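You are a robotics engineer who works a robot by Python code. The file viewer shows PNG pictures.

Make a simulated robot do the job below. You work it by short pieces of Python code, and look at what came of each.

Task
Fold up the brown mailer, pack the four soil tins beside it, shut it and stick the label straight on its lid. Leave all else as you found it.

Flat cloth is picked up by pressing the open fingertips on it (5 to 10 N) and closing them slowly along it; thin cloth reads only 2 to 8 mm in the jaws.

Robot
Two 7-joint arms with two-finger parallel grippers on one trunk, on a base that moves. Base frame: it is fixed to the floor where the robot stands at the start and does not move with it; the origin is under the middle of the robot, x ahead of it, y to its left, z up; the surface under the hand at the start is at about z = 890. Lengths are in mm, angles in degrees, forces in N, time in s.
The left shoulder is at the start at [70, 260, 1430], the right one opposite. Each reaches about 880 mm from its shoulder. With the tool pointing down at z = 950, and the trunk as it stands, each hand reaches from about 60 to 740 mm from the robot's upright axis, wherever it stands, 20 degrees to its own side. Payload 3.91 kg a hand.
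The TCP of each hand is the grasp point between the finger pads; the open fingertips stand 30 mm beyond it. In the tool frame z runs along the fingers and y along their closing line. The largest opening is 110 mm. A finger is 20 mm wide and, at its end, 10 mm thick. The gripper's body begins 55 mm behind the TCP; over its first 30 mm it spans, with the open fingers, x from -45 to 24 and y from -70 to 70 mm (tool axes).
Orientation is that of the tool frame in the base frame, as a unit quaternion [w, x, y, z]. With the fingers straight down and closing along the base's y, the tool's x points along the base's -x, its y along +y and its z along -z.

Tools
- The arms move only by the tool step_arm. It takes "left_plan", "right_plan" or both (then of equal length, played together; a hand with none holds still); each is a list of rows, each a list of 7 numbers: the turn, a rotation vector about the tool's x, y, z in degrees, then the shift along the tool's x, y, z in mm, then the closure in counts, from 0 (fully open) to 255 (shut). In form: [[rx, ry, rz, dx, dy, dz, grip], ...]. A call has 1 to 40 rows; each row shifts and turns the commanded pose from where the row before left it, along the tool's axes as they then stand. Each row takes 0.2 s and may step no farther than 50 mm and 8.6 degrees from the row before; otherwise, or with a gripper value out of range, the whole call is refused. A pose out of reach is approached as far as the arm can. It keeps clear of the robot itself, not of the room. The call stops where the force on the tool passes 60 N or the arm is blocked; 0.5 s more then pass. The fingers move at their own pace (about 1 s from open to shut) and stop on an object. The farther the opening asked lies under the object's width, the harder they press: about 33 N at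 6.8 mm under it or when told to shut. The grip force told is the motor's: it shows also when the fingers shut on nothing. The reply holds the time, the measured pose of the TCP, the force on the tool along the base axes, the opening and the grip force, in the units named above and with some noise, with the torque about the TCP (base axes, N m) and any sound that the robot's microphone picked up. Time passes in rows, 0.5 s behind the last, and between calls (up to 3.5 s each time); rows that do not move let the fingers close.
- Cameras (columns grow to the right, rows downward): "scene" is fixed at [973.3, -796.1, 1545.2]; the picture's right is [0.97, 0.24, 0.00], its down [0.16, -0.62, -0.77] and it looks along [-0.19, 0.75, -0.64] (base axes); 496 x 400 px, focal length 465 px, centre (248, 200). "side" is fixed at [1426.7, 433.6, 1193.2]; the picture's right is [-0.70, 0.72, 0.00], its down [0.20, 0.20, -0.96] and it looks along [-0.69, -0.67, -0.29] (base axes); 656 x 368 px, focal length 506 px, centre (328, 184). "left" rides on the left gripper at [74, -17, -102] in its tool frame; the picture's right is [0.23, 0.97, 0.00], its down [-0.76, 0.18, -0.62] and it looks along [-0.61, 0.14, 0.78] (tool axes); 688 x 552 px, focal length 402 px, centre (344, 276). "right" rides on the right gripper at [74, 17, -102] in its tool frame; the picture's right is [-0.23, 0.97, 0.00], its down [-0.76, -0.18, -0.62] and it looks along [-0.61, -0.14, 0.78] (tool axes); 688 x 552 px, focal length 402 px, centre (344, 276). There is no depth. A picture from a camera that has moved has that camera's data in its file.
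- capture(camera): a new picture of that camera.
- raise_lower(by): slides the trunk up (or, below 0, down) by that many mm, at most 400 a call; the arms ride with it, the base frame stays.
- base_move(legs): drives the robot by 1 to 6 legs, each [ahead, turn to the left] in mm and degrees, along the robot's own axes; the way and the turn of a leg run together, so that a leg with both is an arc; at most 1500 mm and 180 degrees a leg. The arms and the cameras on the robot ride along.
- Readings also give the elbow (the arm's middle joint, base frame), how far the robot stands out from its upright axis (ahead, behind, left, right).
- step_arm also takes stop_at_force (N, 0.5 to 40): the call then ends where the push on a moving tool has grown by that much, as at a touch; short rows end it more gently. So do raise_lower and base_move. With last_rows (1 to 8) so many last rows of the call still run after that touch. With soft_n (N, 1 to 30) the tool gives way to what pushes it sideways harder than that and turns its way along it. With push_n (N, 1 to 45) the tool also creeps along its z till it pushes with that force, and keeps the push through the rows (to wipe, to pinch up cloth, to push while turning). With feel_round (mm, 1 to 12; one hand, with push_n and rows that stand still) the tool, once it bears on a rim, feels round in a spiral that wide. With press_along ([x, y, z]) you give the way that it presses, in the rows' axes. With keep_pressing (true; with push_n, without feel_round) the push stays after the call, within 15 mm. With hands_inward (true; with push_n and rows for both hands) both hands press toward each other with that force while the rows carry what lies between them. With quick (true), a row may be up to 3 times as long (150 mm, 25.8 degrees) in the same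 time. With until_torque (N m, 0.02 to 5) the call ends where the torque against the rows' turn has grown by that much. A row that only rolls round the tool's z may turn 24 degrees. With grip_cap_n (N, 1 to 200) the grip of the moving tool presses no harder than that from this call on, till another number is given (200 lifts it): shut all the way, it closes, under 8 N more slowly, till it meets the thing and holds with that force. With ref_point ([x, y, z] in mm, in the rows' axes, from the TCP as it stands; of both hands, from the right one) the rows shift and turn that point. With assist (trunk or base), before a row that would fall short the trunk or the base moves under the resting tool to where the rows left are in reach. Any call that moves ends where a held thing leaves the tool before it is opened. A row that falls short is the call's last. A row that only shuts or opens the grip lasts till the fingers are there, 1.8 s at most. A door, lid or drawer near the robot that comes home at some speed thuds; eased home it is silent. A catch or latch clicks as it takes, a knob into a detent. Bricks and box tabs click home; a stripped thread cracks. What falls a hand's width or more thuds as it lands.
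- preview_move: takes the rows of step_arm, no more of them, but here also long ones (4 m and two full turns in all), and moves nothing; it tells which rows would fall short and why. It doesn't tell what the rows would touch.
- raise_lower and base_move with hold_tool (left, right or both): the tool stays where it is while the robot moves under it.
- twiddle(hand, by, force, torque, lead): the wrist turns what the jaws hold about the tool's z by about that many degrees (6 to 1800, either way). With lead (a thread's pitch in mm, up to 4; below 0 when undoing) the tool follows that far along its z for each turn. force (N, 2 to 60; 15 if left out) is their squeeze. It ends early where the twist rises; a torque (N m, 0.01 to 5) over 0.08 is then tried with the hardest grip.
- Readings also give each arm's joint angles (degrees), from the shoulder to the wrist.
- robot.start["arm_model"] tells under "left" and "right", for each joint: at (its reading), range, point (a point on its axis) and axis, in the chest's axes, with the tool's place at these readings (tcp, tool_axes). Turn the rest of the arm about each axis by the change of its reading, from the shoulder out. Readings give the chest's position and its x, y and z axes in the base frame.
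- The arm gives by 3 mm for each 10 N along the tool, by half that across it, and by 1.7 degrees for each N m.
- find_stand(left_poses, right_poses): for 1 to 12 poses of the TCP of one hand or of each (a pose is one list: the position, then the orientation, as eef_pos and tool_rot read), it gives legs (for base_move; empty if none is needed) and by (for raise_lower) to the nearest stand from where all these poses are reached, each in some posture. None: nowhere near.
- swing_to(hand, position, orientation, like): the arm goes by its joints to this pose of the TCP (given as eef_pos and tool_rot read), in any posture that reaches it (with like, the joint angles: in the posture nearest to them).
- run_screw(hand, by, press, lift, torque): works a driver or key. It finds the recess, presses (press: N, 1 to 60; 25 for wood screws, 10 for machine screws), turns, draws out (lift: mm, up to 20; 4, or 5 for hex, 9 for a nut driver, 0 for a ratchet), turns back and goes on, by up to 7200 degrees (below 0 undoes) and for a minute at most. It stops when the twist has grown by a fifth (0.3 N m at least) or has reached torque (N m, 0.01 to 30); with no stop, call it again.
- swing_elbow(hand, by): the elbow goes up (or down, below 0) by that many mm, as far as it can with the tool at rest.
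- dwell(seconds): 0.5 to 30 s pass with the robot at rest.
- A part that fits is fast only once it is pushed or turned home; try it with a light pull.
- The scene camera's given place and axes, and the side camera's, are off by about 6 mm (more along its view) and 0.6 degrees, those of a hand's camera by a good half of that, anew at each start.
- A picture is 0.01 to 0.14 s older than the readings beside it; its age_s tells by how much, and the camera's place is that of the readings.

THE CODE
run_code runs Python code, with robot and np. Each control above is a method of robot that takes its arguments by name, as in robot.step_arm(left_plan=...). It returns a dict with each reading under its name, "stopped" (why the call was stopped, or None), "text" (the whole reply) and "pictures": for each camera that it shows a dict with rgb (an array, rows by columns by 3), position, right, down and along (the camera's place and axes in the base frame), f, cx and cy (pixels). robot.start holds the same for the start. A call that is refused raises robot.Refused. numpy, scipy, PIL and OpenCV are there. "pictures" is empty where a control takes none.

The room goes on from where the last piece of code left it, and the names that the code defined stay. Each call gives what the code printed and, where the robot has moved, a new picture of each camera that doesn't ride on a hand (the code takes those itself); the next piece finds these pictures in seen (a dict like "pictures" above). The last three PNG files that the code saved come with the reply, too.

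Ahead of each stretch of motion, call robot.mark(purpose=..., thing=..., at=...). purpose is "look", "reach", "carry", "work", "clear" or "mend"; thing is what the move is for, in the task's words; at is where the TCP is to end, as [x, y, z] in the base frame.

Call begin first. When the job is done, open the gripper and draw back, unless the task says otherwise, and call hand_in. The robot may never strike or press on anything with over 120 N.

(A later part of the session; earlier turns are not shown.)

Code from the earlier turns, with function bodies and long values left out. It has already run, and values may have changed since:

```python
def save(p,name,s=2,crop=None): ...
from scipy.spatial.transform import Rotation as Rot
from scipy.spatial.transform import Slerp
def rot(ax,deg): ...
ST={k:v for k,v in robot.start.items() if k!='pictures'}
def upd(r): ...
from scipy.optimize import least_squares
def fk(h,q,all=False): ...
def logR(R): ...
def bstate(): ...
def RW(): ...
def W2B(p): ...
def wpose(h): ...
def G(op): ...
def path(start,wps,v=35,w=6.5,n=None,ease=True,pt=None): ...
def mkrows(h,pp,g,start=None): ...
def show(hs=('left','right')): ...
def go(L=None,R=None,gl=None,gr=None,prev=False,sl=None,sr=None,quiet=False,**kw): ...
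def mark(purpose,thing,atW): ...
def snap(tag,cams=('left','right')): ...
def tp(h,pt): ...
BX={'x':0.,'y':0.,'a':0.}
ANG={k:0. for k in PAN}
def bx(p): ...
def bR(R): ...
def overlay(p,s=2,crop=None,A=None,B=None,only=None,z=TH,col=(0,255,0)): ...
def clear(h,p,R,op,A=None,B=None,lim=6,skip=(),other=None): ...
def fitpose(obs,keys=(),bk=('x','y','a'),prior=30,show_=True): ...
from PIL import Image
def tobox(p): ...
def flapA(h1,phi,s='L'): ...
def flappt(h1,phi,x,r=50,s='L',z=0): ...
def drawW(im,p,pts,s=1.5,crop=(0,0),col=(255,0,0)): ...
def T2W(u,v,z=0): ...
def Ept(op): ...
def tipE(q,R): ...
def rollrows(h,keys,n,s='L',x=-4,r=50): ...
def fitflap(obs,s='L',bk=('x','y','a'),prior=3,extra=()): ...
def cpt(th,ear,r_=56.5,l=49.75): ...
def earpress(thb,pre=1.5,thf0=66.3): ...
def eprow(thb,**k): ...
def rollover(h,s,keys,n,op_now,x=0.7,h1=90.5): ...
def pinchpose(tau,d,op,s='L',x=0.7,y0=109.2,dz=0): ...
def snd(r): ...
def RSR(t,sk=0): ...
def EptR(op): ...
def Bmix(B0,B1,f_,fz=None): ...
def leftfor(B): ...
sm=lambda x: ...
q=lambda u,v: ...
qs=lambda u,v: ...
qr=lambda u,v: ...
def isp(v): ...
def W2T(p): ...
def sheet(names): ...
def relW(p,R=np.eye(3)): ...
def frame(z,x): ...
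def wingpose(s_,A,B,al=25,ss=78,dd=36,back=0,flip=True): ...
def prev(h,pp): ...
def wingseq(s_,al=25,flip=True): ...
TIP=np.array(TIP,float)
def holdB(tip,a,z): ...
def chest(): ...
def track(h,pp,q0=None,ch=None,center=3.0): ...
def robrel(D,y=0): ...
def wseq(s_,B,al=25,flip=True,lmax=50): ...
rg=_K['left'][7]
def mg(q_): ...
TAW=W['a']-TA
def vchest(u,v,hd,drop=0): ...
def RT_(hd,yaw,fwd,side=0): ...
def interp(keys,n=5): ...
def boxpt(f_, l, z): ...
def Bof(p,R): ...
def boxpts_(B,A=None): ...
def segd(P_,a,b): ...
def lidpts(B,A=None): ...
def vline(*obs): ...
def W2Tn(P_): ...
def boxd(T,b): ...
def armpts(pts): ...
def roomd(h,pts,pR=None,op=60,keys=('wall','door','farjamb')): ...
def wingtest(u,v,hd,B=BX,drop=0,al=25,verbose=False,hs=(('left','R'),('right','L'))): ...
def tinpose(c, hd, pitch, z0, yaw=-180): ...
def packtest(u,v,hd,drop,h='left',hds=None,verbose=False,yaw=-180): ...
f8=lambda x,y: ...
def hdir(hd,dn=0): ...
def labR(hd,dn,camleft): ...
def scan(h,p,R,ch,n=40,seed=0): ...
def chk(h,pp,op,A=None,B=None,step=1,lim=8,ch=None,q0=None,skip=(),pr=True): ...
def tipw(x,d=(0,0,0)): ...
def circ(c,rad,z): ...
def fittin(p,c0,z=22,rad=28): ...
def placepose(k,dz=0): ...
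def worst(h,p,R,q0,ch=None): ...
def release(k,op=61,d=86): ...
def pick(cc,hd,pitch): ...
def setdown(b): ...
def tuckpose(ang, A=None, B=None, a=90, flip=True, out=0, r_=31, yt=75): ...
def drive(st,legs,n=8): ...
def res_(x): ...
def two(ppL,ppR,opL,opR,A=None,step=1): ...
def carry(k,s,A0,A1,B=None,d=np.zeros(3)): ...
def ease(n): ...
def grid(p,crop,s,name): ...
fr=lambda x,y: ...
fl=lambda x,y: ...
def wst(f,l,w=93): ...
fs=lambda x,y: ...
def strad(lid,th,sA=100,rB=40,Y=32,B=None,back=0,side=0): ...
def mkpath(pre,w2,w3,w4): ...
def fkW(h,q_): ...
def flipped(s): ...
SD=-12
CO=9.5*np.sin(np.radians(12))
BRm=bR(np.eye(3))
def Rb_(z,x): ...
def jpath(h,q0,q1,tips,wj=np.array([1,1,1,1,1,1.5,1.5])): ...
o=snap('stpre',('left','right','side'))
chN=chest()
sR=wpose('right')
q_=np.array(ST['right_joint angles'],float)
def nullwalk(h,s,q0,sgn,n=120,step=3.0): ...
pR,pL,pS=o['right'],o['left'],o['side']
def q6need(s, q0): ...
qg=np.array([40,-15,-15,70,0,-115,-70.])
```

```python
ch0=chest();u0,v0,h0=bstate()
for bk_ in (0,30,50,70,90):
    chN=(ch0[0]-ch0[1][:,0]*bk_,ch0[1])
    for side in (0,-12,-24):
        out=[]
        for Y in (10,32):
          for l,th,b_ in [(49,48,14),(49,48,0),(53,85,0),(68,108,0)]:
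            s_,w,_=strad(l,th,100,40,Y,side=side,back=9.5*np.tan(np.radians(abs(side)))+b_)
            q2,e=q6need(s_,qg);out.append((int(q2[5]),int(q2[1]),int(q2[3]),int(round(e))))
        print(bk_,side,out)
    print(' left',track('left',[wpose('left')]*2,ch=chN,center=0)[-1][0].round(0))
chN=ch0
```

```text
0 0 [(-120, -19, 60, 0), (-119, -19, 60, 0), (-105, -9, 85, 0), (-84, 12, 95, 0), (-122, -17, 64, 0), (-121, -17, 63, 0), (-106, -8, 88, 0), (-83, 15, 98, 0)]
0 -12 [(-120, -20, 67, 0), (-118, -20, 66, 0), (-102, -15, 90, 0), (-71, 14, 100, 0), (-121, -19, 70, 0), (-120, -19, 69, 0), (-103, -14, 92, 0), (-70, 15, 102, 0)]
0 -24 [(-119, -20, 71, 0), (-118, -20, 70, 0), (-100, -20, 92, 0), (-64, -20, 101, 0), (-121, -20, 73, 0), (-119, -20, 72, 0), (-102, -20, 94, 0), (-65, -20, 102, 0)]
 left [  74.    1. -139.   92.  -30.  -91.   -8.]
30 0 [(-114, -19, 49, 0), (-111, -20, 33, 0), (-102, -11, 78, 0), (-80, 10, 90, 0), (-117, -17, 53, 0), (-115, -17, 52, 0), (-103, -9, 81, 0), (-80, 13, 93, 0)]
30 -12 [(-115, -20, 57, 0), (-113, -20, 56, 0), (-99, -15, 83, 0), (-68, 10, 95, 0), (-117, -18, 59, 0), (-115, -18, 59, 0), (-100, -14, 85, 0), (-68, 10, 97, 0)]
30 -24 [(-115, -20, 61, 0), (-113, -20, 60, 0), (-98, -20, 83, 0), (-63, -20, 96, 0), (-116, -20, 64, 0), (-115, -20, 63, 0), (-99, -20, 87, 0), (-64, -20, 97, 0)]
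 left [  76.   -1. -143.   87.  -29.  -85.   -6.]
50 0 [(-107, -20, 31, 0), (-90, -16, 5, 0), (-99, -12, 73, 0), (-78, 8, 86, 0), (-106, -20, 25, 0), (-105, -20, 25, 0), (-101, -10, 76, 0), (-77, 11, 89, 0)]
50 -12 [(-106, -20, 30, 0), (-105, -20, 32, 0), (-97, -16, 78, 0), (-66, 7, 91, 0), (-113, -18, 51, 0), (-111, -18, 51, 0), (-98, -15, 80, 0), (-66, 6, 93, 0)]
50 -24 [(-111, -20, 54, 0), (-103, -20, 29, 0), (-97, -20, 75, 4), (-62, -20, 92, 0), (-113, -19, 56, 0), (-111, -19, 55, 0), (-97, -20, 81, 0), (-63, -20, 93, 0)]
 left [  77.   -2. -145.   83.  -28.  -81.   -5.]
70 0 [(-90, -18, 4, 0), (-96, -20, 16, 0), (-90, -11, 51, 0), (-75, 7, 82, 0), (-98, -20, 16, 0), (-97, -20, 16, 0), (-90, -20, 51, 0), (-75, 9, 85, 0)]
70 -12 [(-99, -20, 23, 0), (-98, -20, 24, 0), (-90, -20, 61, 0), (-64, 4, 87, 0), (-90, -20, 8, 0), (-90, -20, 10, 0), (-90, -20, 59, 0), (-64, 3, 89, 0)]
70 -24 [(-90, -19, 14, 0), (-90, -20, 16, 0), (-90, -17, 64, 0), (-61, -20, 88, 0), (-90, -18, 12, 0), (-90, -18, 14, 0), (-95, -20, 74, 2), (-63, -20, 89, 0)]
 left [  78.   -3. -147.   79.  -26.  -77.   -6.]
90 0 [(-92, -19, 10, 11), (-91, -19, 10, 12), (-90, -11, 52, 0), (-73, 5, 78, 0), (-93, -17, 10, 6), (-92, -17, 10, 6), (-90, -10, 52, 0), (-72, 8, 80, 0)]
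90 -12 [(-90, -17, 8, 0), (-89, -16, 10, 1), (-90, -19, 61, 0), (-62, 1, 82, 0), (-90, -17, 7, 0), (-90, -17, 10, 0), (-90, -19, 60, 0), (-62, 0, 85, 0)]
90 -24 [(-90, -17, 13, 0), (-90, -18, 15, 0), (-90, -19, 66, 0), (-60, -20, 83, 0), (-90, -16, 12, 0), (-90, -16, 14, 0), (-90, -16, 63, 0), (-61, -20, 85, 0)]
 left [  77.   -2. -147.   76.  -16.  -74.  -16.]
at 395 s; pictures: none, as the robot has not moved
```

```python
obR=[(pR,'oL',(-67.5,175.5,0),np.array([90+446/3,100+64/3])),(pR,'lid',(-264,96.5,1.35),np.array([90+703/3,100+503/3])),(pR,'oR',(-67.5,-175.5,0),np.array([90+43/3,100+768/3])),(pR,'tuck',(-264,92,0),np.array([90+692/3,100+537/3])),(pR,'sL',(63.5,182.85,0),np.array([90+918/3,100+474/3])),(pR,'wL',(-237,156,0),np.array([90+852/3,100+466/3]))]
ANG['wL']=88;fitpose(obR,('lid',),('x','y','a','z'));BRm=bR(np.eye(3))
KEY=[(ANG['lid'],48),(51,65),(53.5,85),(57,100),(60,109),(68,108)]
for bk_ in (40,50,60,70):
  ch2=(ch0[0]-ch0[1][:,0]*bk_,ch0[1])
  for side,Y in ((0,20),(-8,20),(-8,35)):
    co=9.5*np.tan(np.radians(abs(side)))
    seq=[sR,(bx([26,70,186])-strad(49,48,side=side)[0][1]@rot([1,0,0],0)@TIP,Slerp([0,1],Rot.from_matrix([sR[1],strad(49,48,side=side)[0][1]]))(0.6).as_matrix()),strad(KEY[0][0],48,Y=Y,side=side,back=co+14)[0]]+[strad(l,th,Y=Y,side=side,back=co)[0] for l,th in KEY]
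    t_=track('right',interp(seq,4),q_,ch2,center=1.0);Q=np.array([x[0] for x in t_])
    print(bk_,side,Y,'e',round(max(x[1] for x in t_),1),'min q2',Q[:,1].min().round(0),'min q4',Q[:,3].min().round(0),'min q6',Q[4:,5].min().round(0),Q[11].round(0),Q[-1].round(0))
```

```text
pose {'x': 16.6, 'y': 45.9, 'a': 155.8, 'z': -2.4, 'lid': 49.3}
res [0.5 0.9 0.3 0.8 0.7 0.9]
40 0 20 e 8.2 min q2 -19.0 min q4 44.0 min q6 -115.0 [  52.  -18.  -10.   44.    5. -111.  -73.] [ 34.   8. -66.  89.  21. -77. -44.]
40 -8 20 e 7.6 min q2 -19.0 min q4 50.0 min q6 -115.0 [  49.  -19.   -3.   50.    6. -111.  -76.] [ 25.   6. -49.  92.  13. -69. -53.]
40 -8 35 e 7.6 min q2 -18.0 min q4 52.0 min q6 -115.0 [  49.  -18.   -2.   52.    3. -113.  -76.] [ 23.   7. -46.  94.  12. -69. -55.]
50 0 20 e 0.8 min q2 -19.0 min q4 38.0 min q6 -114.0 [  55.  -19.  -10.   38.   10. -108.  -78.] [ 33.   6. -62.  86.  27. -75. -54.]
50 -8 20 e 0.5 min q2 -19.0 min q4 45.0 min q6 -114.0 [  52.  -19.   -4.   45.   11. -109.  -81.] [ 25.   5. -47.  90.  12. -69. -54.]
50 -8 35 e 0.5 min q2 -17.0 min q4 47.0 min q6 -115.0 [  51.  -17.   -4.   47.   10. -110.  -82.] [ 24.   6. -44.  92.  10. -68. -56.]
60 0 20 e 0.0 min q2 -20.0 min q4 30.0 min q6 -112.0 [  59.  -19.   -9.   31.   12. -104.  -79.] [ 31.   3. -58.  84.  30. -73. -60.]
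60 -8 20 e 0.0 min q2 -19.0 min q4 37.0 min q6 -112.0 [  56.  -19.   -4.   37.   20. -105.  -89.] [ 25.   3. -44.  88.  12. -67. -58.]
60 -8 35 e 0.0 min q2 -18.0 min q4 40.0 min q6 -113.0 [  55.  -18.   -5.   40.   20. -107.  -90.] [ 23.   4. -41.  90.  12. -67. -61.]
70 0 20 e 0.0 min q2 -20.0 min q4 20.0 min q6 -110.0 [ 64. -19.  -4.  21.  -1. -99. -69.] [ 36.   7. -61.  83.  10. -74. -38.]
70 -8 20 e 0.0 min q2 -19.0 min q4 30.0 min q6 -110.0 [  60.  -19.   -1.   30.   16. -102.  -87.] [ 26.   3. -44.  86.   9. -67. -55.]
70 -8 35 e 0.0 min q2 -18.0 min q4 34.0 min q6 -110.0 [  58.  -18.   -2.   34.   18. -104.  -89.] [ 25.   3. -41.  88.   9. -66. -58.]
at 395 s; pictures: none, as the robot has not moved
```

```python
mark('mend','lid and tuck flap of the mailer',sR[0])
r=upd(robot.base_move(legs=[[-58,0]],hold_tool='both'));print(r['stopped'],bstate(),ST['t']);snd(r);show()
print(tobox(tp('right',TIP)).round(1),tobox(tp('left',TIP)).round(1));print([l for l in r['text'].split('\n') if 'reach' in l or 'short' in l])
o=snap('bk',('left','right','side'));pR,pL,pS=o['right'],o['left'],o['side']
Image.fromarray(overlay(o['right'],2,only=['lid','tuck','wL','B','sL','F'])).save('/tmp/b.png')
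Image.fromarray(overlay(o['side'],4,(200,40,400,250),only=['lid','tuck','wL','oL'])).save('/tmp/c.png')
```

```text
None (np.float64(1406.7), np.float64(-114.0), 154.2) 396.3
[]
left tcp [ 10.7 157.4 101.5] tip [ 37.2 146.4  92.7] z [0.88, -0.37, -0.29] x [0.28, -0.08, 0.96] F [-0.3 -0.   2.5] op 2.3 19.8 q [77, -2, -145, 82, -27, -79, -6]
right tcp [-66.  -42.2 208.1] tip [-59.3 -51.5 180.4] z [0.22, -0.31, -0.92] x [0.36, -0.86, 0.37] F [-0.9 -0.4 -0.1] op 39.5 0.1 q [39, 0, -30, 86, -1, -108, -110]
[ 29.6 119.9 180.8] [  22.9 -100.2   92.9]
[]
at 396 s; pictures: scene, side, b.png, c.png
```

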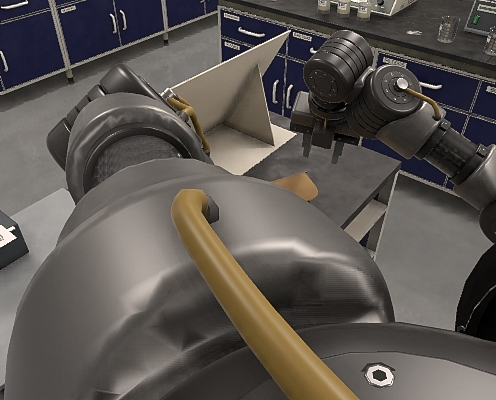

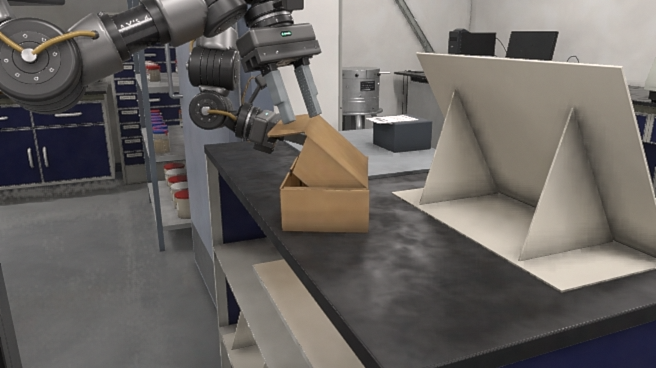

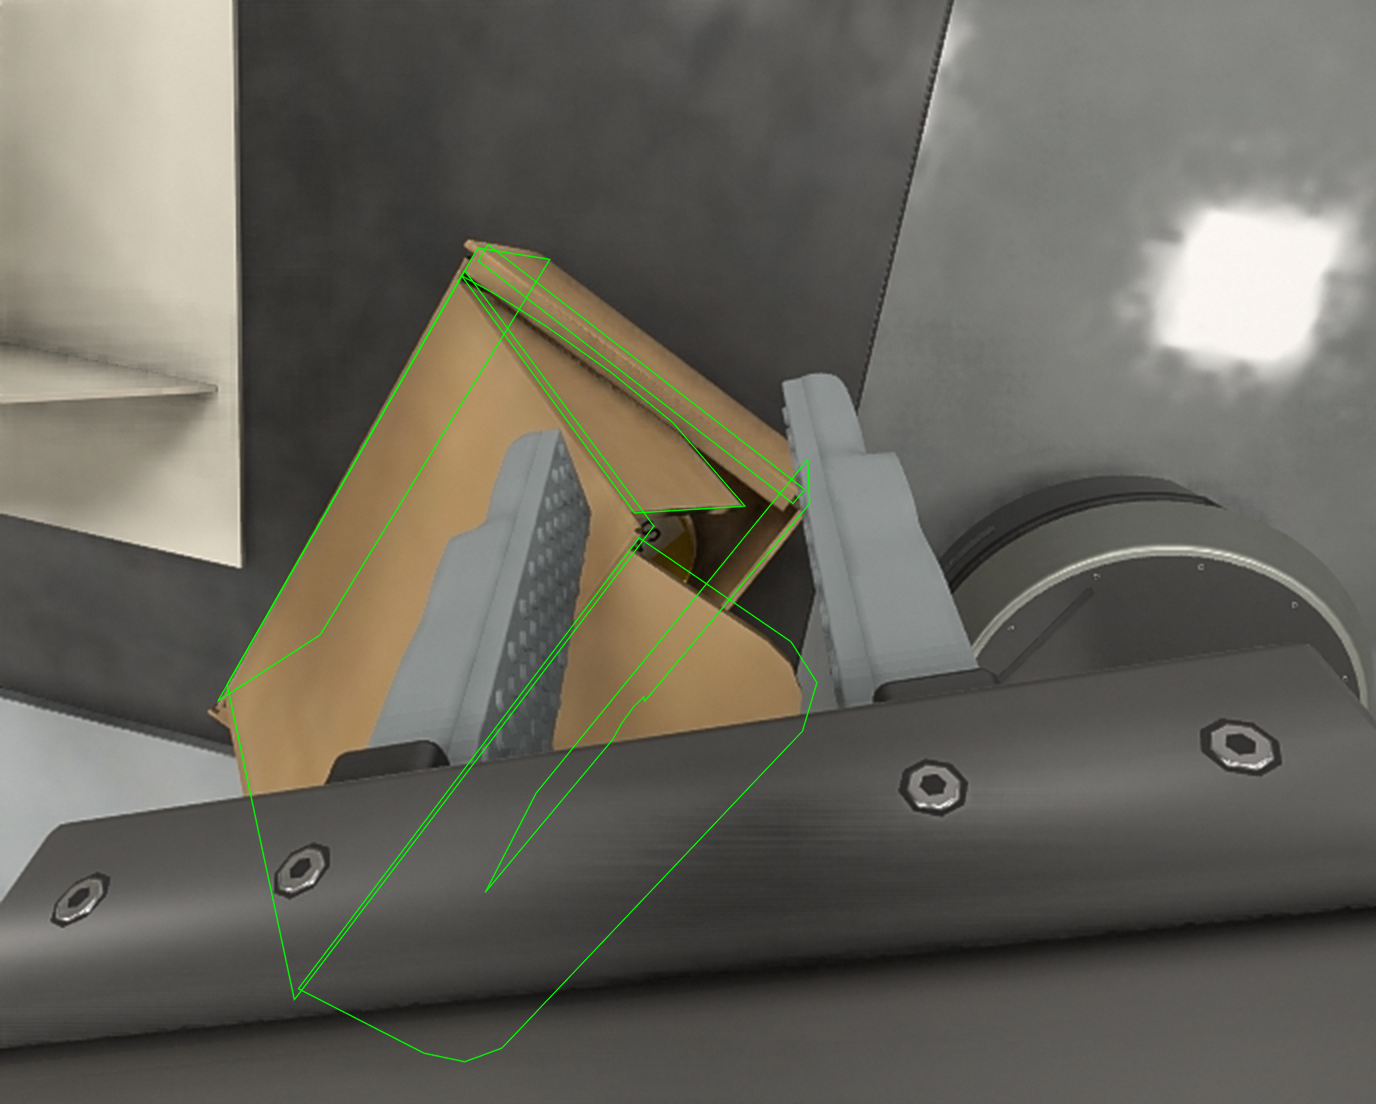

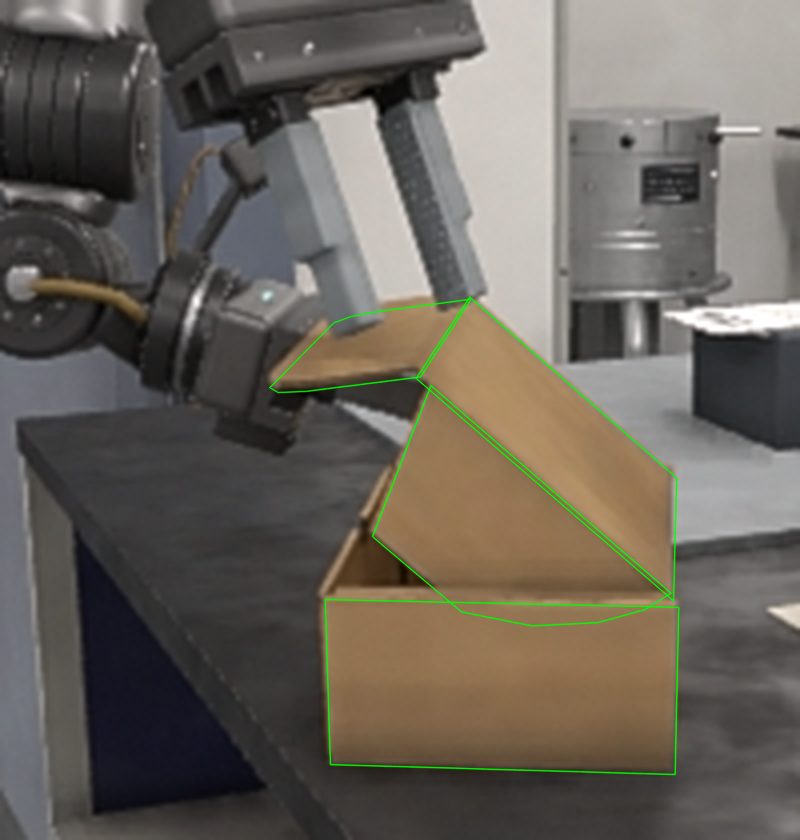

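```python
grid(pR,(90,100,440,400),3,'/tmp/a.png')
```

```text
at 396 s; pictures: a.png
```

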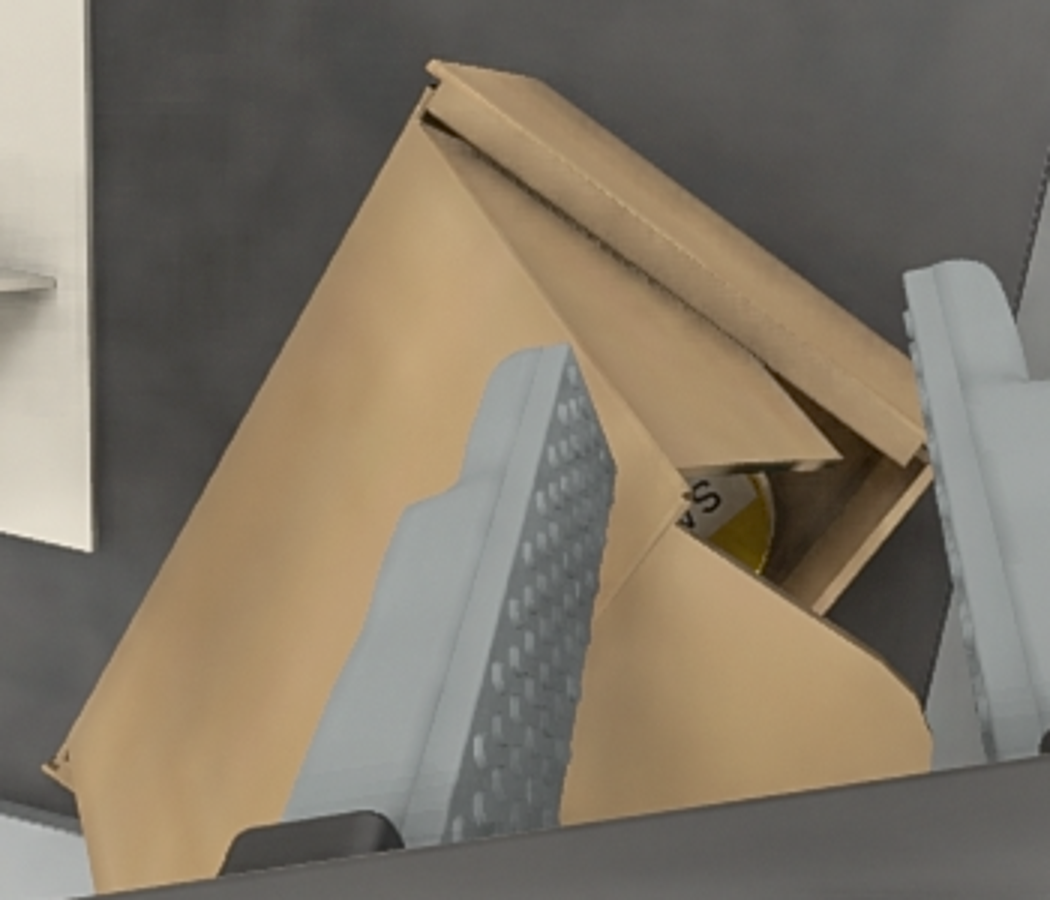

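```python
f3=lambda x,y:np.array([90+x/3,100+y/3])
obR=[(pR,'oL',(-67.5,175.5,0),f3(433,60)),(pR,'lid',(-264,96.5,1.35),f3(688,494)),(pR,'oR',(-67.5,-175.5,0),f3(43,767)),(pR,'tuck',(-264,92,0),f3(677,526)),(pR,'sL',(63.5,182.85,0),f3(905,466)),(pR,'wL',(-237,156,0),f3(843,459))]
fitpose(obR,('lid',),('x','y','a','z'));BRm=bR(np.eye(3));HB=(BX['a']+TAW+180)%360
chN=chest();SD=-8;CO=9.5*np.tan(np.radians(8));YS=26
KEY=[(ANG['lid'],48),(51,65),(53.5,85),(57,100),(60,109),(68,108)]
pre,w0,_=strad(ANG['lid'],48,Y=YS,side=SD,back=CO+13)
sR=wpose('right')
ppR=path(sR,[(bx([30,72,182]),Slerp([0,1],Rot.from_matrix([sR[1],pre[1]]))(0.55).as_matrix()),tipw(pre)],pt=TIP,v=25,w=7.0)
n=len(ppR);ops=list(np.linspace(44,w0,6))+[w0]*(n-6)
t_=chk('right',ppR,ops);two([wpose('left')],ppR,3,60)
fold=[strad(l,th,Y=YS,side=SD,back=CO)[0] for l,th in KEY]
r=robot.preview_move(right_plan=mkrows('right',ppR+fold,100));print(r['text'][:400])
```

```text
pose {'x': 17.6, 'y': 48.7, 'a': 156.5, 'z': -2.1, 'lid': 49.4}
res [0.2 0.6 0.1 0.8 0.4 0.9]
0 [887. 284. 181.] q [40, -2, -28, 83, -3, -109, -107] e 0.0 arm-box 138 arm-room 234 hand-room 472 []
1 [883. 278. 182.] q [42, -4, -26, 79, -2, -111, -104] e 0.0 arm-box 139 arm-room 225 hand-room 467 []
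2 [879. 270. 182.] q [43, -6, -25, 76, 0, -112, -102] e 0.0 arm-box 141 arm-room 214 hand-room 462 []
3 [875. 262. 182.] q [45, -8, -23, 71, 2, -113, -100] e 0.0 arm-box 142 arm-room 203 hand-room 456 []
4 [871. 253. 182.] q [47, -10, -21, 67, 4, -114, -98] e 0.0 arm-box 143 arm-room 193 hand-room 451 []
5 [867. 243. 182.] q [49, -12, -18, 62, 7, -114, -96] e 0.0 arm-box 144 arm-room 183 hand-room 445 []
6 [863. 234. 180.] q [51, -14, -16, 57, 9, -114, -93] e 0.0 arm-box 142 arm-room 174 hand-room 439 []
7 [860. 224. 174.] q [52, -15, -12, 52, 10, -113, -90] e 0.0 arm-box 136 arm-room 165 hand-room 432 []
8 [857. 215. 168.] q [54, -17, -9, 48, 11, -111, -87] e 0.0 arm-box 129 arm-room 157 hand-room 424 []
9 [855. 208. 161.] q [55, -18, -5, 44, 11, -110, -85] e 0.0 arm-box 121 arm-room 150 hand-room 418 []
10 [854. 201. 156.] q [56, -18, -2, 40, 11, -108, -82] e 0.0 arm-box 115 arm-room 145 hand-room 413 []
hands [143, 143, 144, 143, 134, 122, 110, 97, 85, 74, 65]
every row is in reach
at 396 s; pictures: scene, side
```

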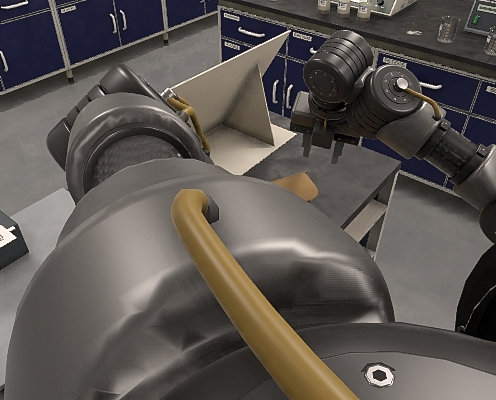

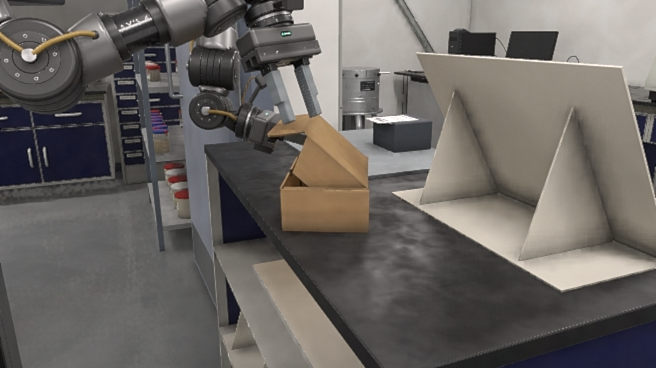

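```python
ppR=path(sR,[(bx([28,60,178]),Slerp([0,1],Rot.from_matrix([sR[1],pre[1]]))(0.45).as_matrix()),tipw(pre)],pt=TIP,v=22,w=7.0)
n=len(ppR);ops=list(np.linspace(44,w0,6))+[w0]*(n-6)
t_=track('right',ppR);print([int(x[0][5]) for x in t_],[clear('right',*s_,op,lim=9) for s_,op in zip(ppR,ops)])
r=robot.preview_move(right_plan=mkrows('right',ppR+fold,100));print(r['text'][:400]);assert 'every row' in r['text']
mark('reach','lid and tuck flap of the mailer',fold[0][0])
r=go(None,ppR,gr=[G(x) for x in ops]);snd(r)
print(tobox(tp('right',TIP)).round(1),tobox(tipw(pre)[0]).round(1),np.degrees(np.linalg.norm(logR(wpose('right')[1].T@pre[1]))))
o=snap('stpre2',('left','right','side'));pR,pL,pS=o['right'],o['left'],o['side']
Image.fromarray(overlay(o['left'],1.5,only=['lid','tuck','wR','sR'])).save('/tmp/a.png');Image.fromarray(overlay(o['right'],2,only=['lid','tuck','wL','B','sL','F'])).save('/tmp/b.png')
Image.fromarray(overlay(o['side'],5,(220,70,400,250),only=['lid','tuck','wL','oL'])).save('/tmp/c.png')
```

```text
[-109, -110, -110, -111, -111, -111, -111, -110, -109, -108, -108] [[], [], [], [], [], [], [], [], [], [], []]
every row is in reach
rows 11 t 399.0 stopped: None {"right joints allow a turn about the tool's z of": [290.0, -140.0], 'stops so far': '1, the hardest at 104 N'}
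left tcp [ 10.7 157.3 101.6] tip [ 37.2 146.4  92.8] z [0.88, -0.36, -0.29] x [0.28, -0.09, 0.96] F [ 0.4 -0.6  2.2] op 2.3 19.8 q [77, -2, -145, 82, -27, -79, -6]
right tcp [-21.2  30.5 182.3] tip [-25.7  37.  153.4] z [-0.15, 0.22, -0.96] x [-0.43, -0.89, -0.14] F [-0.7 -0.4  0.3] op 64.4 0.0 q [56, -18, -5, 40, 18, -108, -88]
[]
[ 34.9  28.  153.8] [ 36.6  28.  155.5] 0.17368290385733265
at 399 s; pictures: scene, side, a.png, b.png, c.png
```

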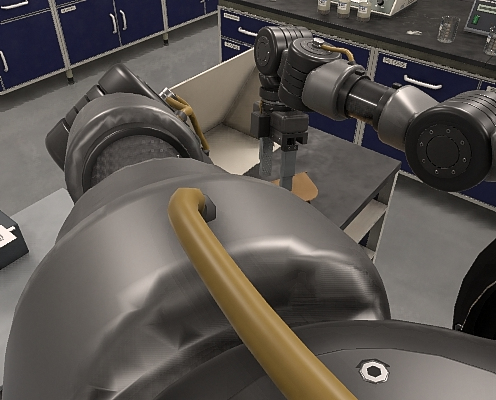

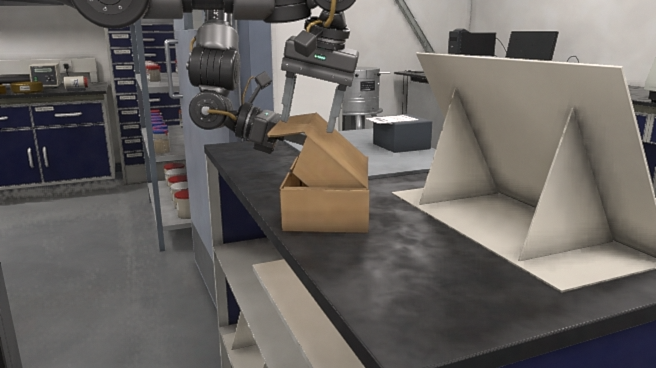

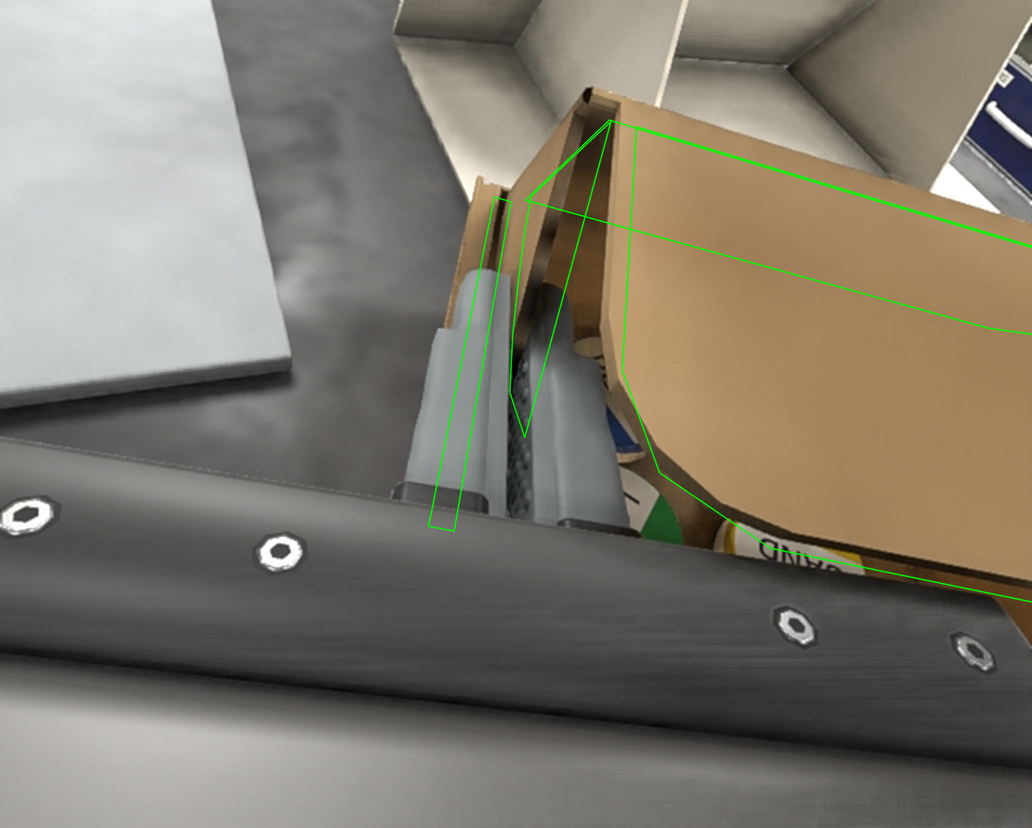

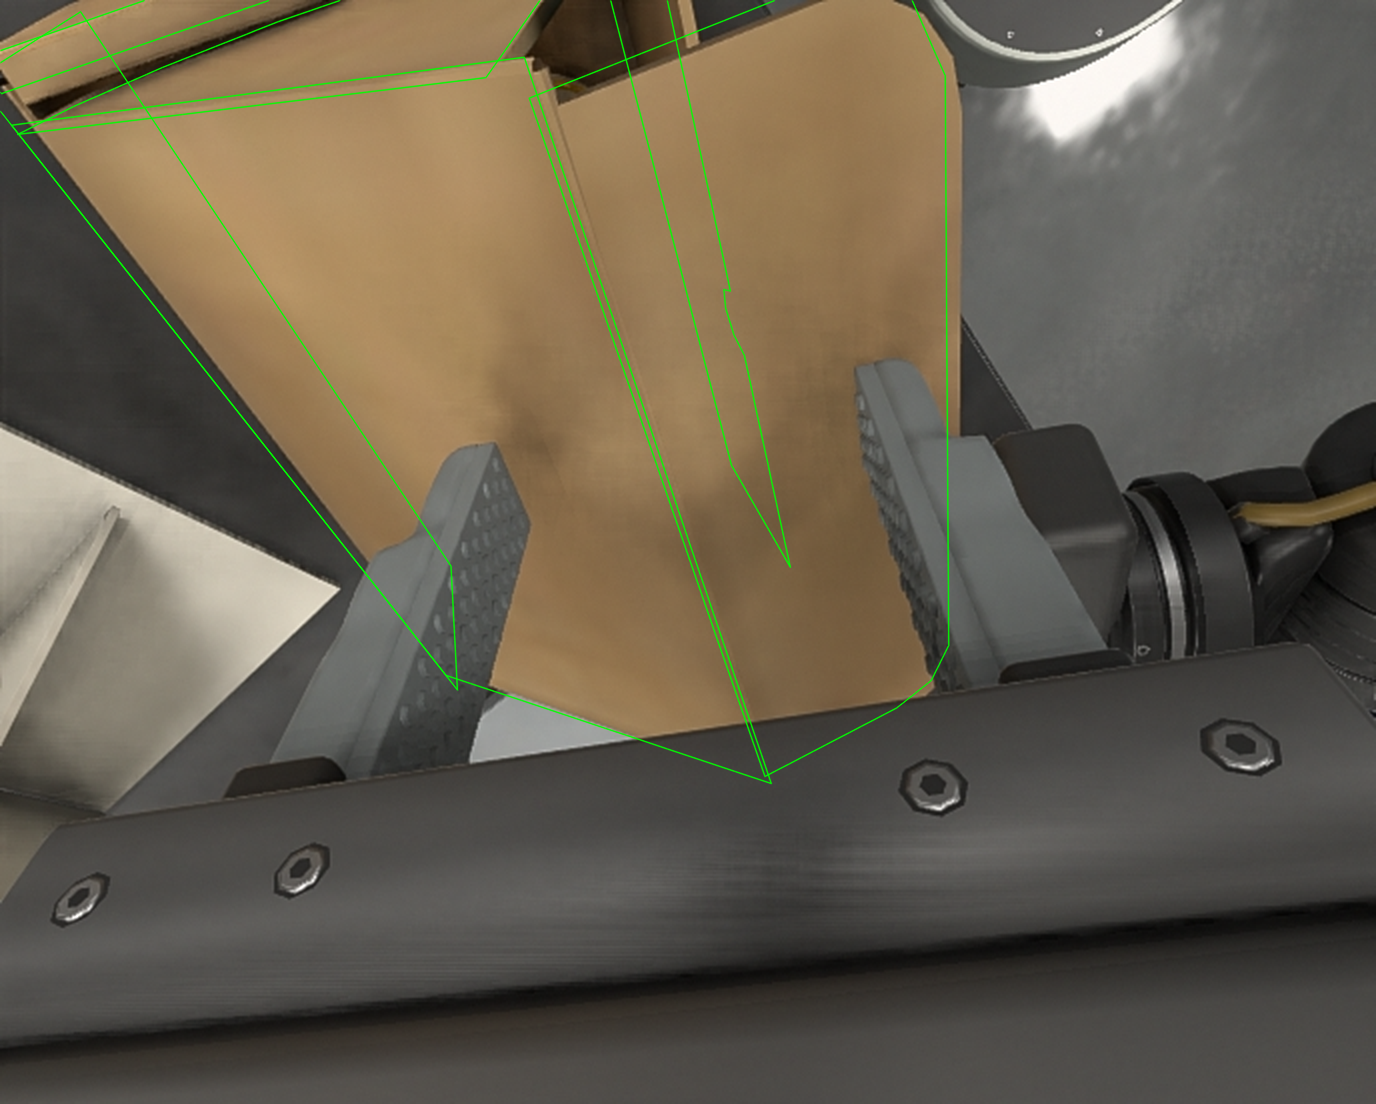

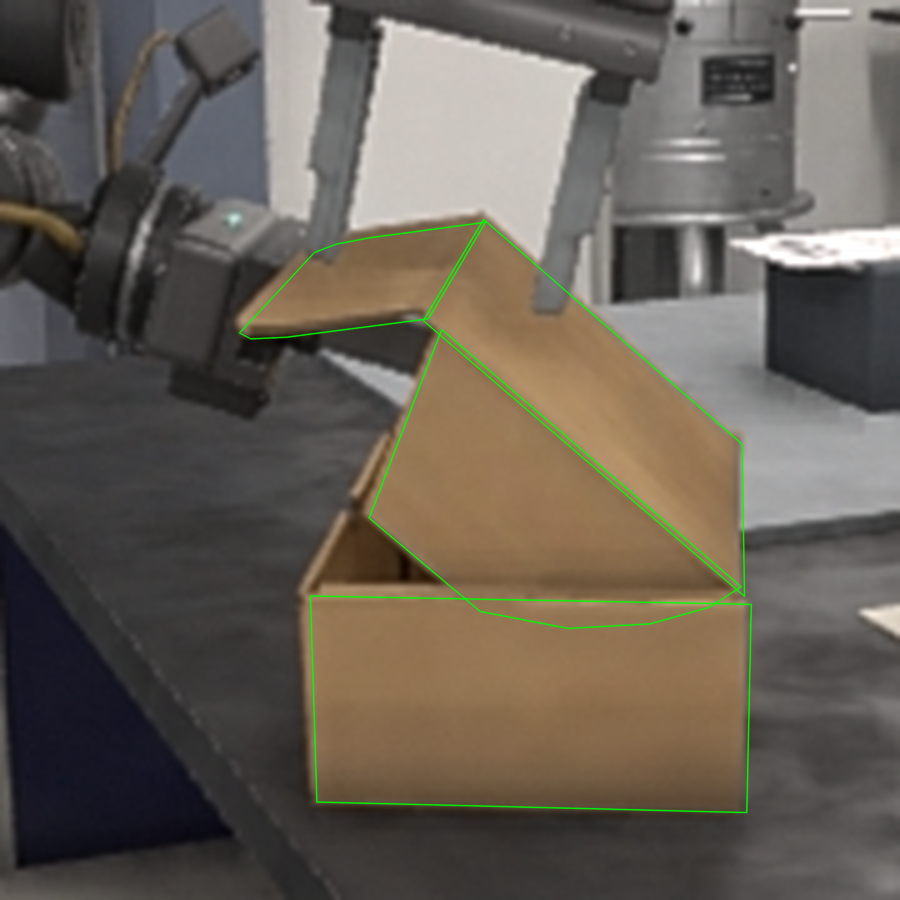

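```python
h2=lambda x,y:np.array([x,y])/2
ob2=[(pR,'lid',(-264,96.5,0),h2(532,61)),(pR,'tuck',(-264,92,0),h2(558,105)),(pR,'lid',(-134.5,96.5,0),h2(24,117)),(pR,'lid',(-134.5,-96.5,0),h2(462,677))]
B0,A0=dict(BX),dict(ANG)
for ob,ks,bk in ((ob2[:3],(),('x','y')),(ob2[:3],('lid',),('x','y','z')),(ob2[:3]+obR,('lid',),('x','y','a','z'))):
    BX.update(B0);ANG.update(A0);fitpose(ob,ks,bk)
grid(pR,(0,0,300,100),4,'/tmp/a.png')
Image.fromarray(overlay(pR,2,only=['lid','tuck','sL','F'],z=0)).save('/tmp/b.png')
```

```text
pose {'x': 14.6, 'y': 50.5}
res [1.2 1.2 3.4]
pose {'x': 10.7, 'y': 50.5, 'z': 0.5, 'lid': 46.4}
res [0.4 0.3 0.1]
pose {'x': 17.5, 'y': 49.2, 'a': 156.2, 'z': -2.8, 'lid': 49.7}
res [1.6 2.2 6.4 1.4 1.9 0.4 0.5 1.3 0.7]
at 399 s; pictures: a.png, b.png
```

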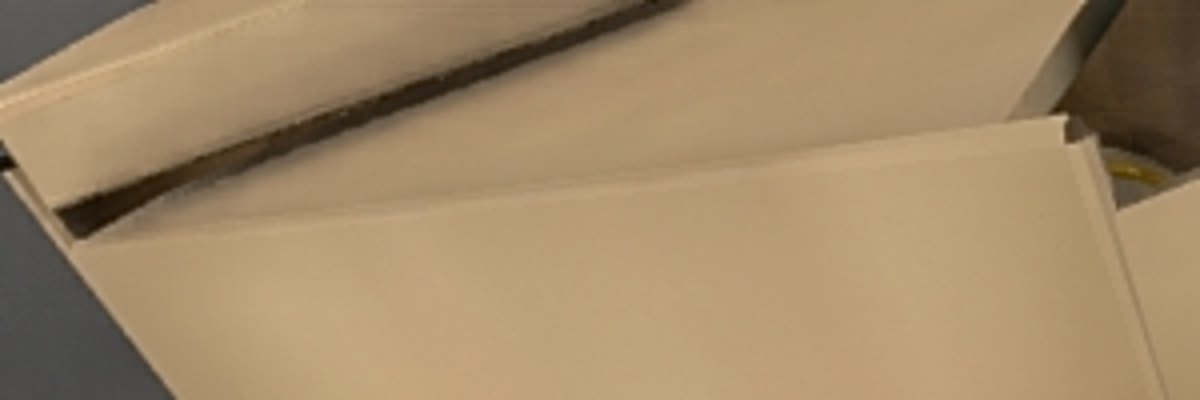

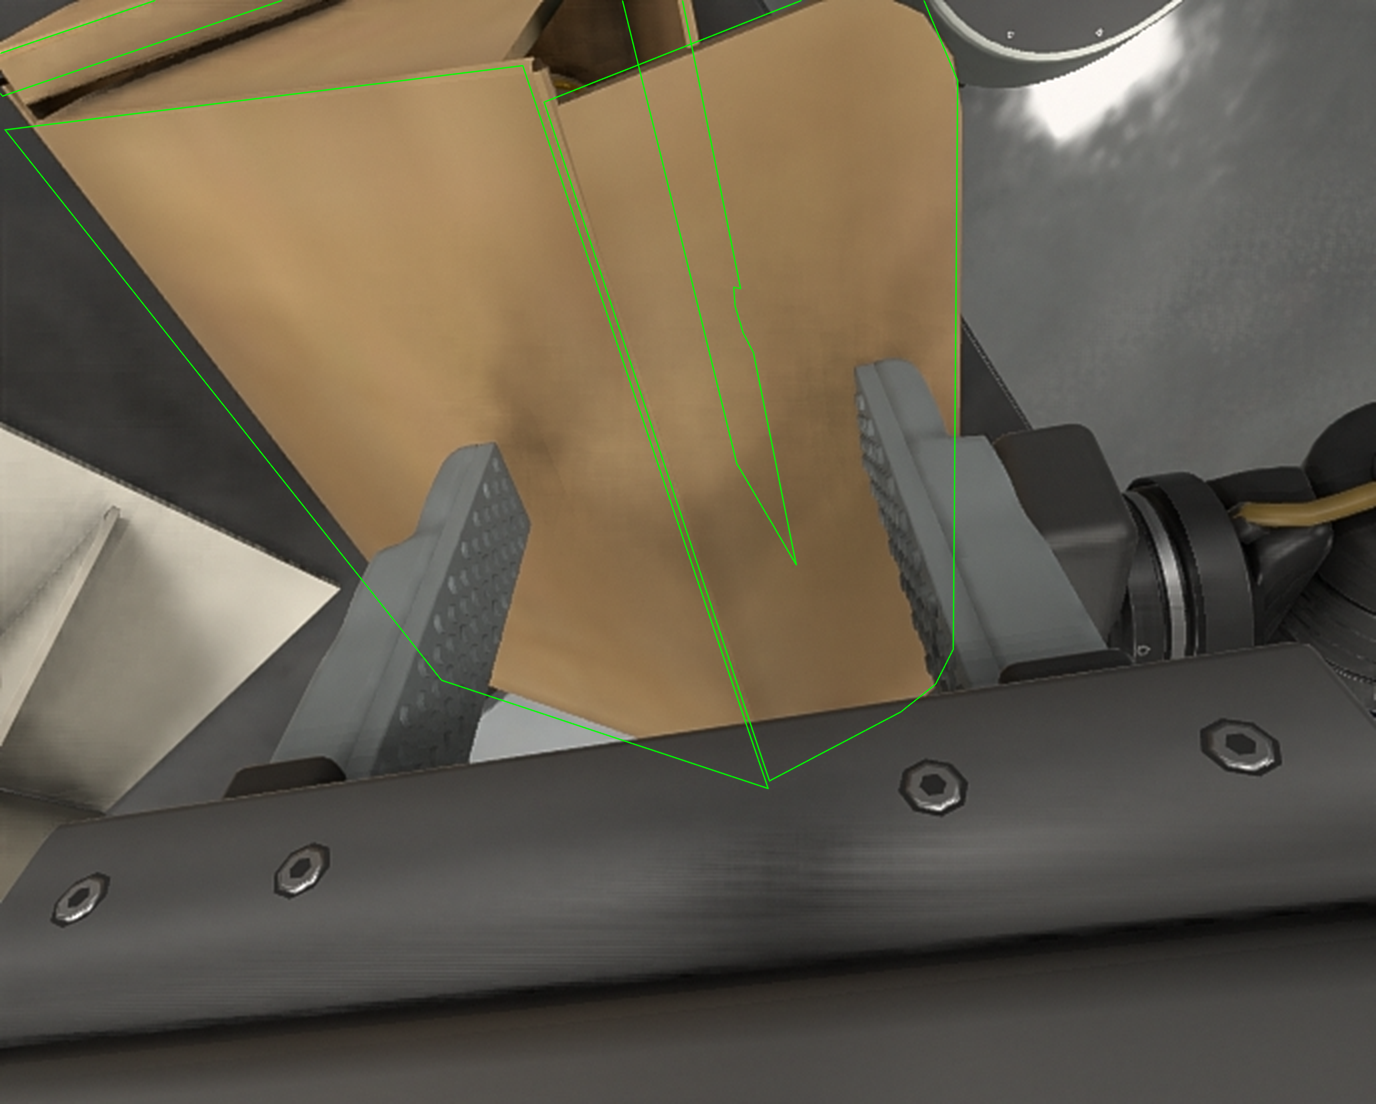

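```python
BX.update(x=16.2,y=49.8,a=156.3,z=-2.3);ANG.update(lid=49.2);BRm=bR(np.eye(3));HB=(BX['a']+TAW+180)%360
st,w1,_=strad(49.2,44,Y=YS,side=SD,back=CO);print(w1)
zd=st[1][:,2]
pp=[(st[0]-zd*d,st[1]) for d in (8,4,2,0.5,-1,-2.5,-4)]
r=go(None,pp,stop_at_force=2.5);snd(r)
sR=wpose('right');print('beyond model',(sR[0]-st[0])@zd,tobox(tp('right',TIP)).round(1),tobox(tipw(st)[0]).round(1))
o=snap('touchA',('right','side'))
Image.fromarray(overlay(o['right'],1.5,only=['lid','tuck','sL','F'],z=0)).save('/tmp/b.png')
save(o['side'],'/tmp/c.png',6,(240,80,390,210))
```

```text
65.56880034317857
rows 7 t 400.7 stopped: stopped in row 6 (right hand): the force on the tool changed by as much as was asked; the commanded pose now lies on the row's line, as far along as the tool got {"right joints allow a turn about the tool's z of": [280.0, -130.0], 'stops so far': '1, the hardest at 104 N', 'stopped in row 6 (right hand)': "the force on the tool changed by as much as was asked; the commanded pose now lies on the row's line, as far along as the tool got"}
left tcp [ 10.7 157.3 101.5] tip [ 37.2 146.3  92.8] z [0.88, -0.37, -0.29] x [0.28, -0.09, 0.96] F [-1.   0.4  1.1] op 2.3 19.5 q [77, -2, -145, 82, -27, -79, -6]
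right tcp [-24.1  34.9 175.1] tip [-29.8  41.8 146.5] z [-0.19, 0.23, -0.95] x [-0.43, -0.89, -0.13] F [ 0.3 -0.3  0.1] op 64.5 0.4 q [57, -19, -3, 35, 17, -107, -87]
[]
beyond model -2.503105864322011 [ 38.8  25.9 146.9] [ 39.3  26.2 144.4]
at 401 s; pictures: scene, side, b.png, c.png
```

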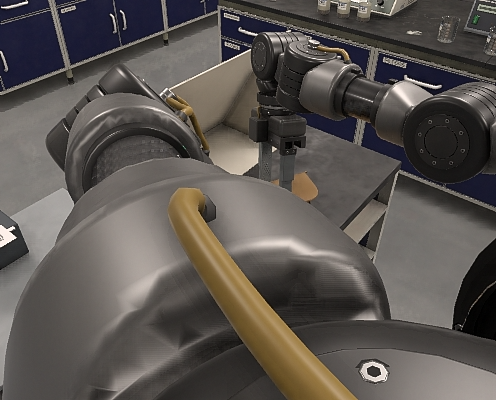

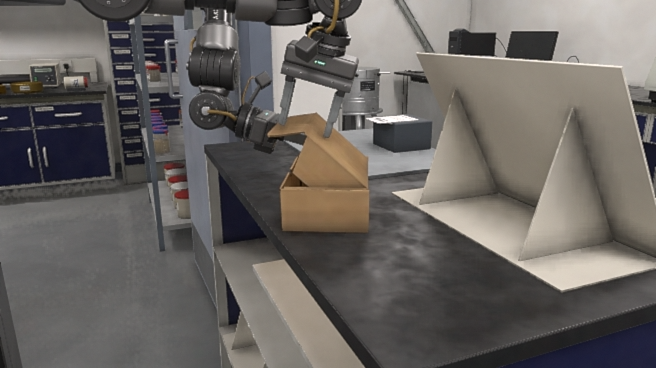

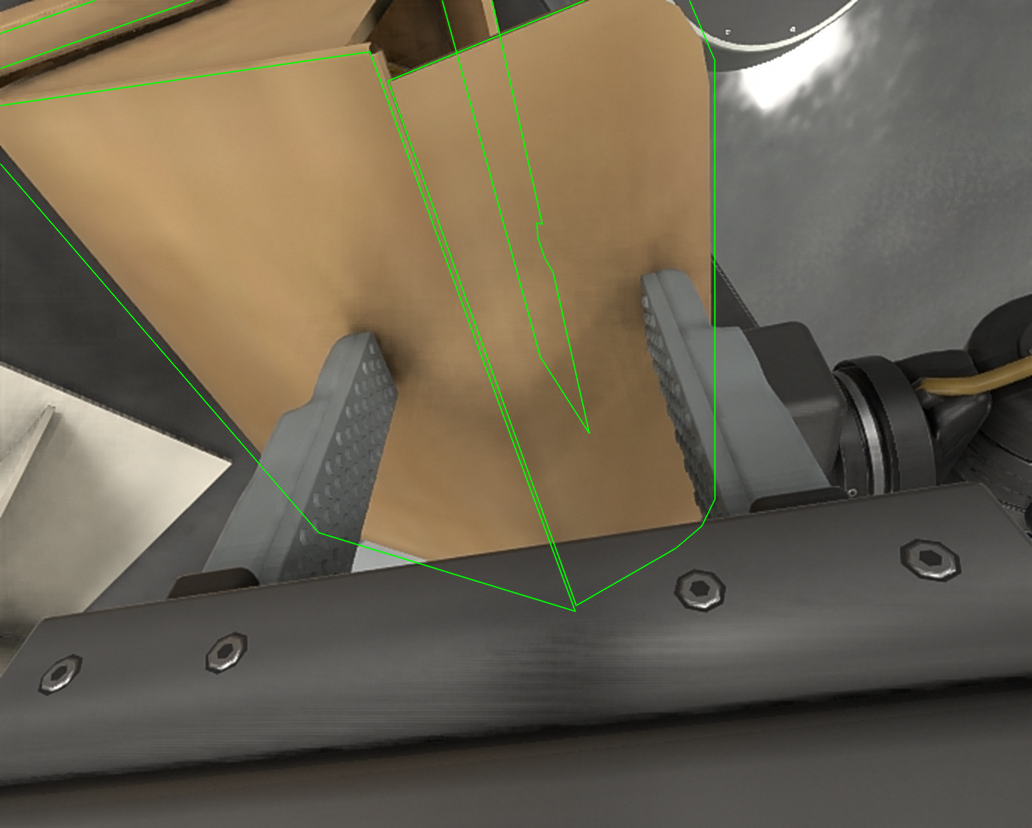

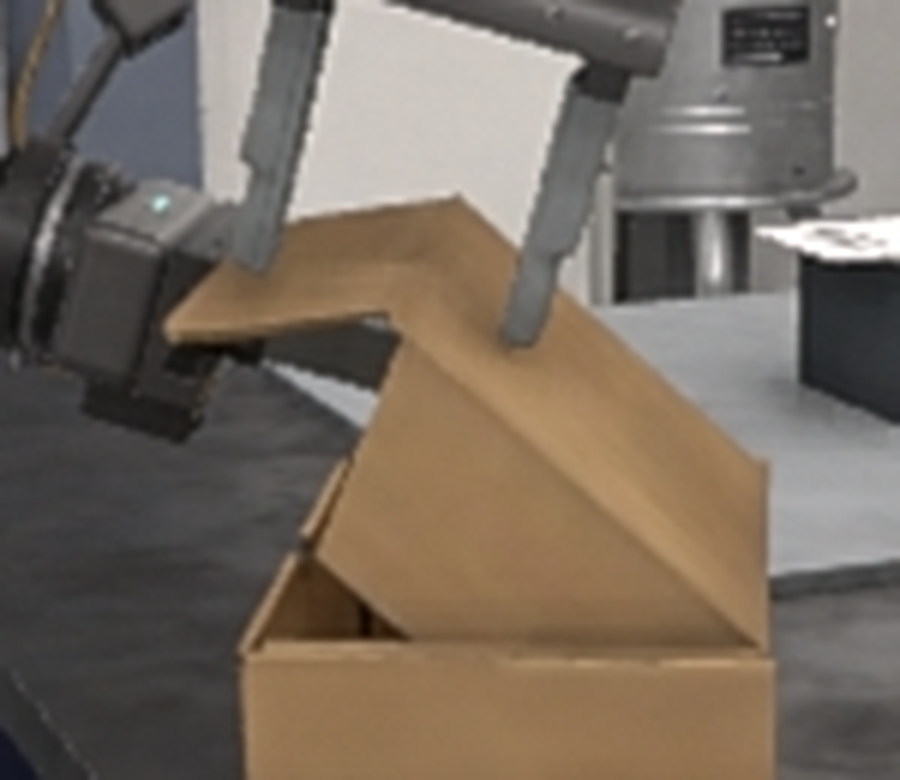

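```python
BX['z']=-0.8
sL=wpose('left');print(tobox(tp('left',TIP)).round(1))
t0_=tp('left',TIP)
ppL=[sL]+path(sL,[(t0_-sL[1][:,2]*38+BRm@[0,-1,0],sL[1]),(bx([72,-135,108]),sL[1]),(bx([62,-190,118]),rot([0,0,1],8)@sL[1])],pt=TIP,v=24)
t_=chk('left',ppL,13);prev('left',ppL)
```

```text
[ 20.1 -96.8  92.9]
0 [785.  95.  93.] q [77, -1, -144, 83, -20, -80, -14] e 0.0 arm-box 39 arm-room 245 hand-room 290 [('f+', 'wR', 2.6), ('f-', 'wR', 7.3), ('body', 'tuck', 2.3)]
1 [803.  91.  98.] q [76, 0, -141, 86, -25, -84, -12] e 0.0 arm-box 55 arm-room 242 hand-room 301 [('f+', 'wR', 6.3), ('f-', 'wR', 3.7)]
2 [817.  81. 103.] q [76, 1, -138, 89, -35, -87, -5] e 0.0 arm-box 73 arm-room 238 hand-room 307 []
3 [816.  63. 106.] q [76, 2, -138, 92, -44, -89, 3] e 0.0 arm-box 84 arm-room 232 hand-room 297 []
4 [814.  38. 108.] q [75, 4, -137, 95, -52, -91, 11] e 0.0 arm-box 100 arm-room 219 hand-room 284 []
5 [807.  19. 111.] q [73, 8, -132, 95, -56, -93, 10] e 0.0 arm-box 106 arm-room 192 hand-room 270 []
6 [793.   4. 115.] q [73, 11, -129, 96, -56, -94, 9] e 0.0 arm-box 106 arm-room 174 hand-room 253 []
7 [781.  -7. 118.] q [73, 13, -128, 95, -56, -93, 8] e 0.0 arm-box 104 arm-room 164 hand-room 238 []
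left 8 every row is in reach
at 401 s; pictures: scene, side
```

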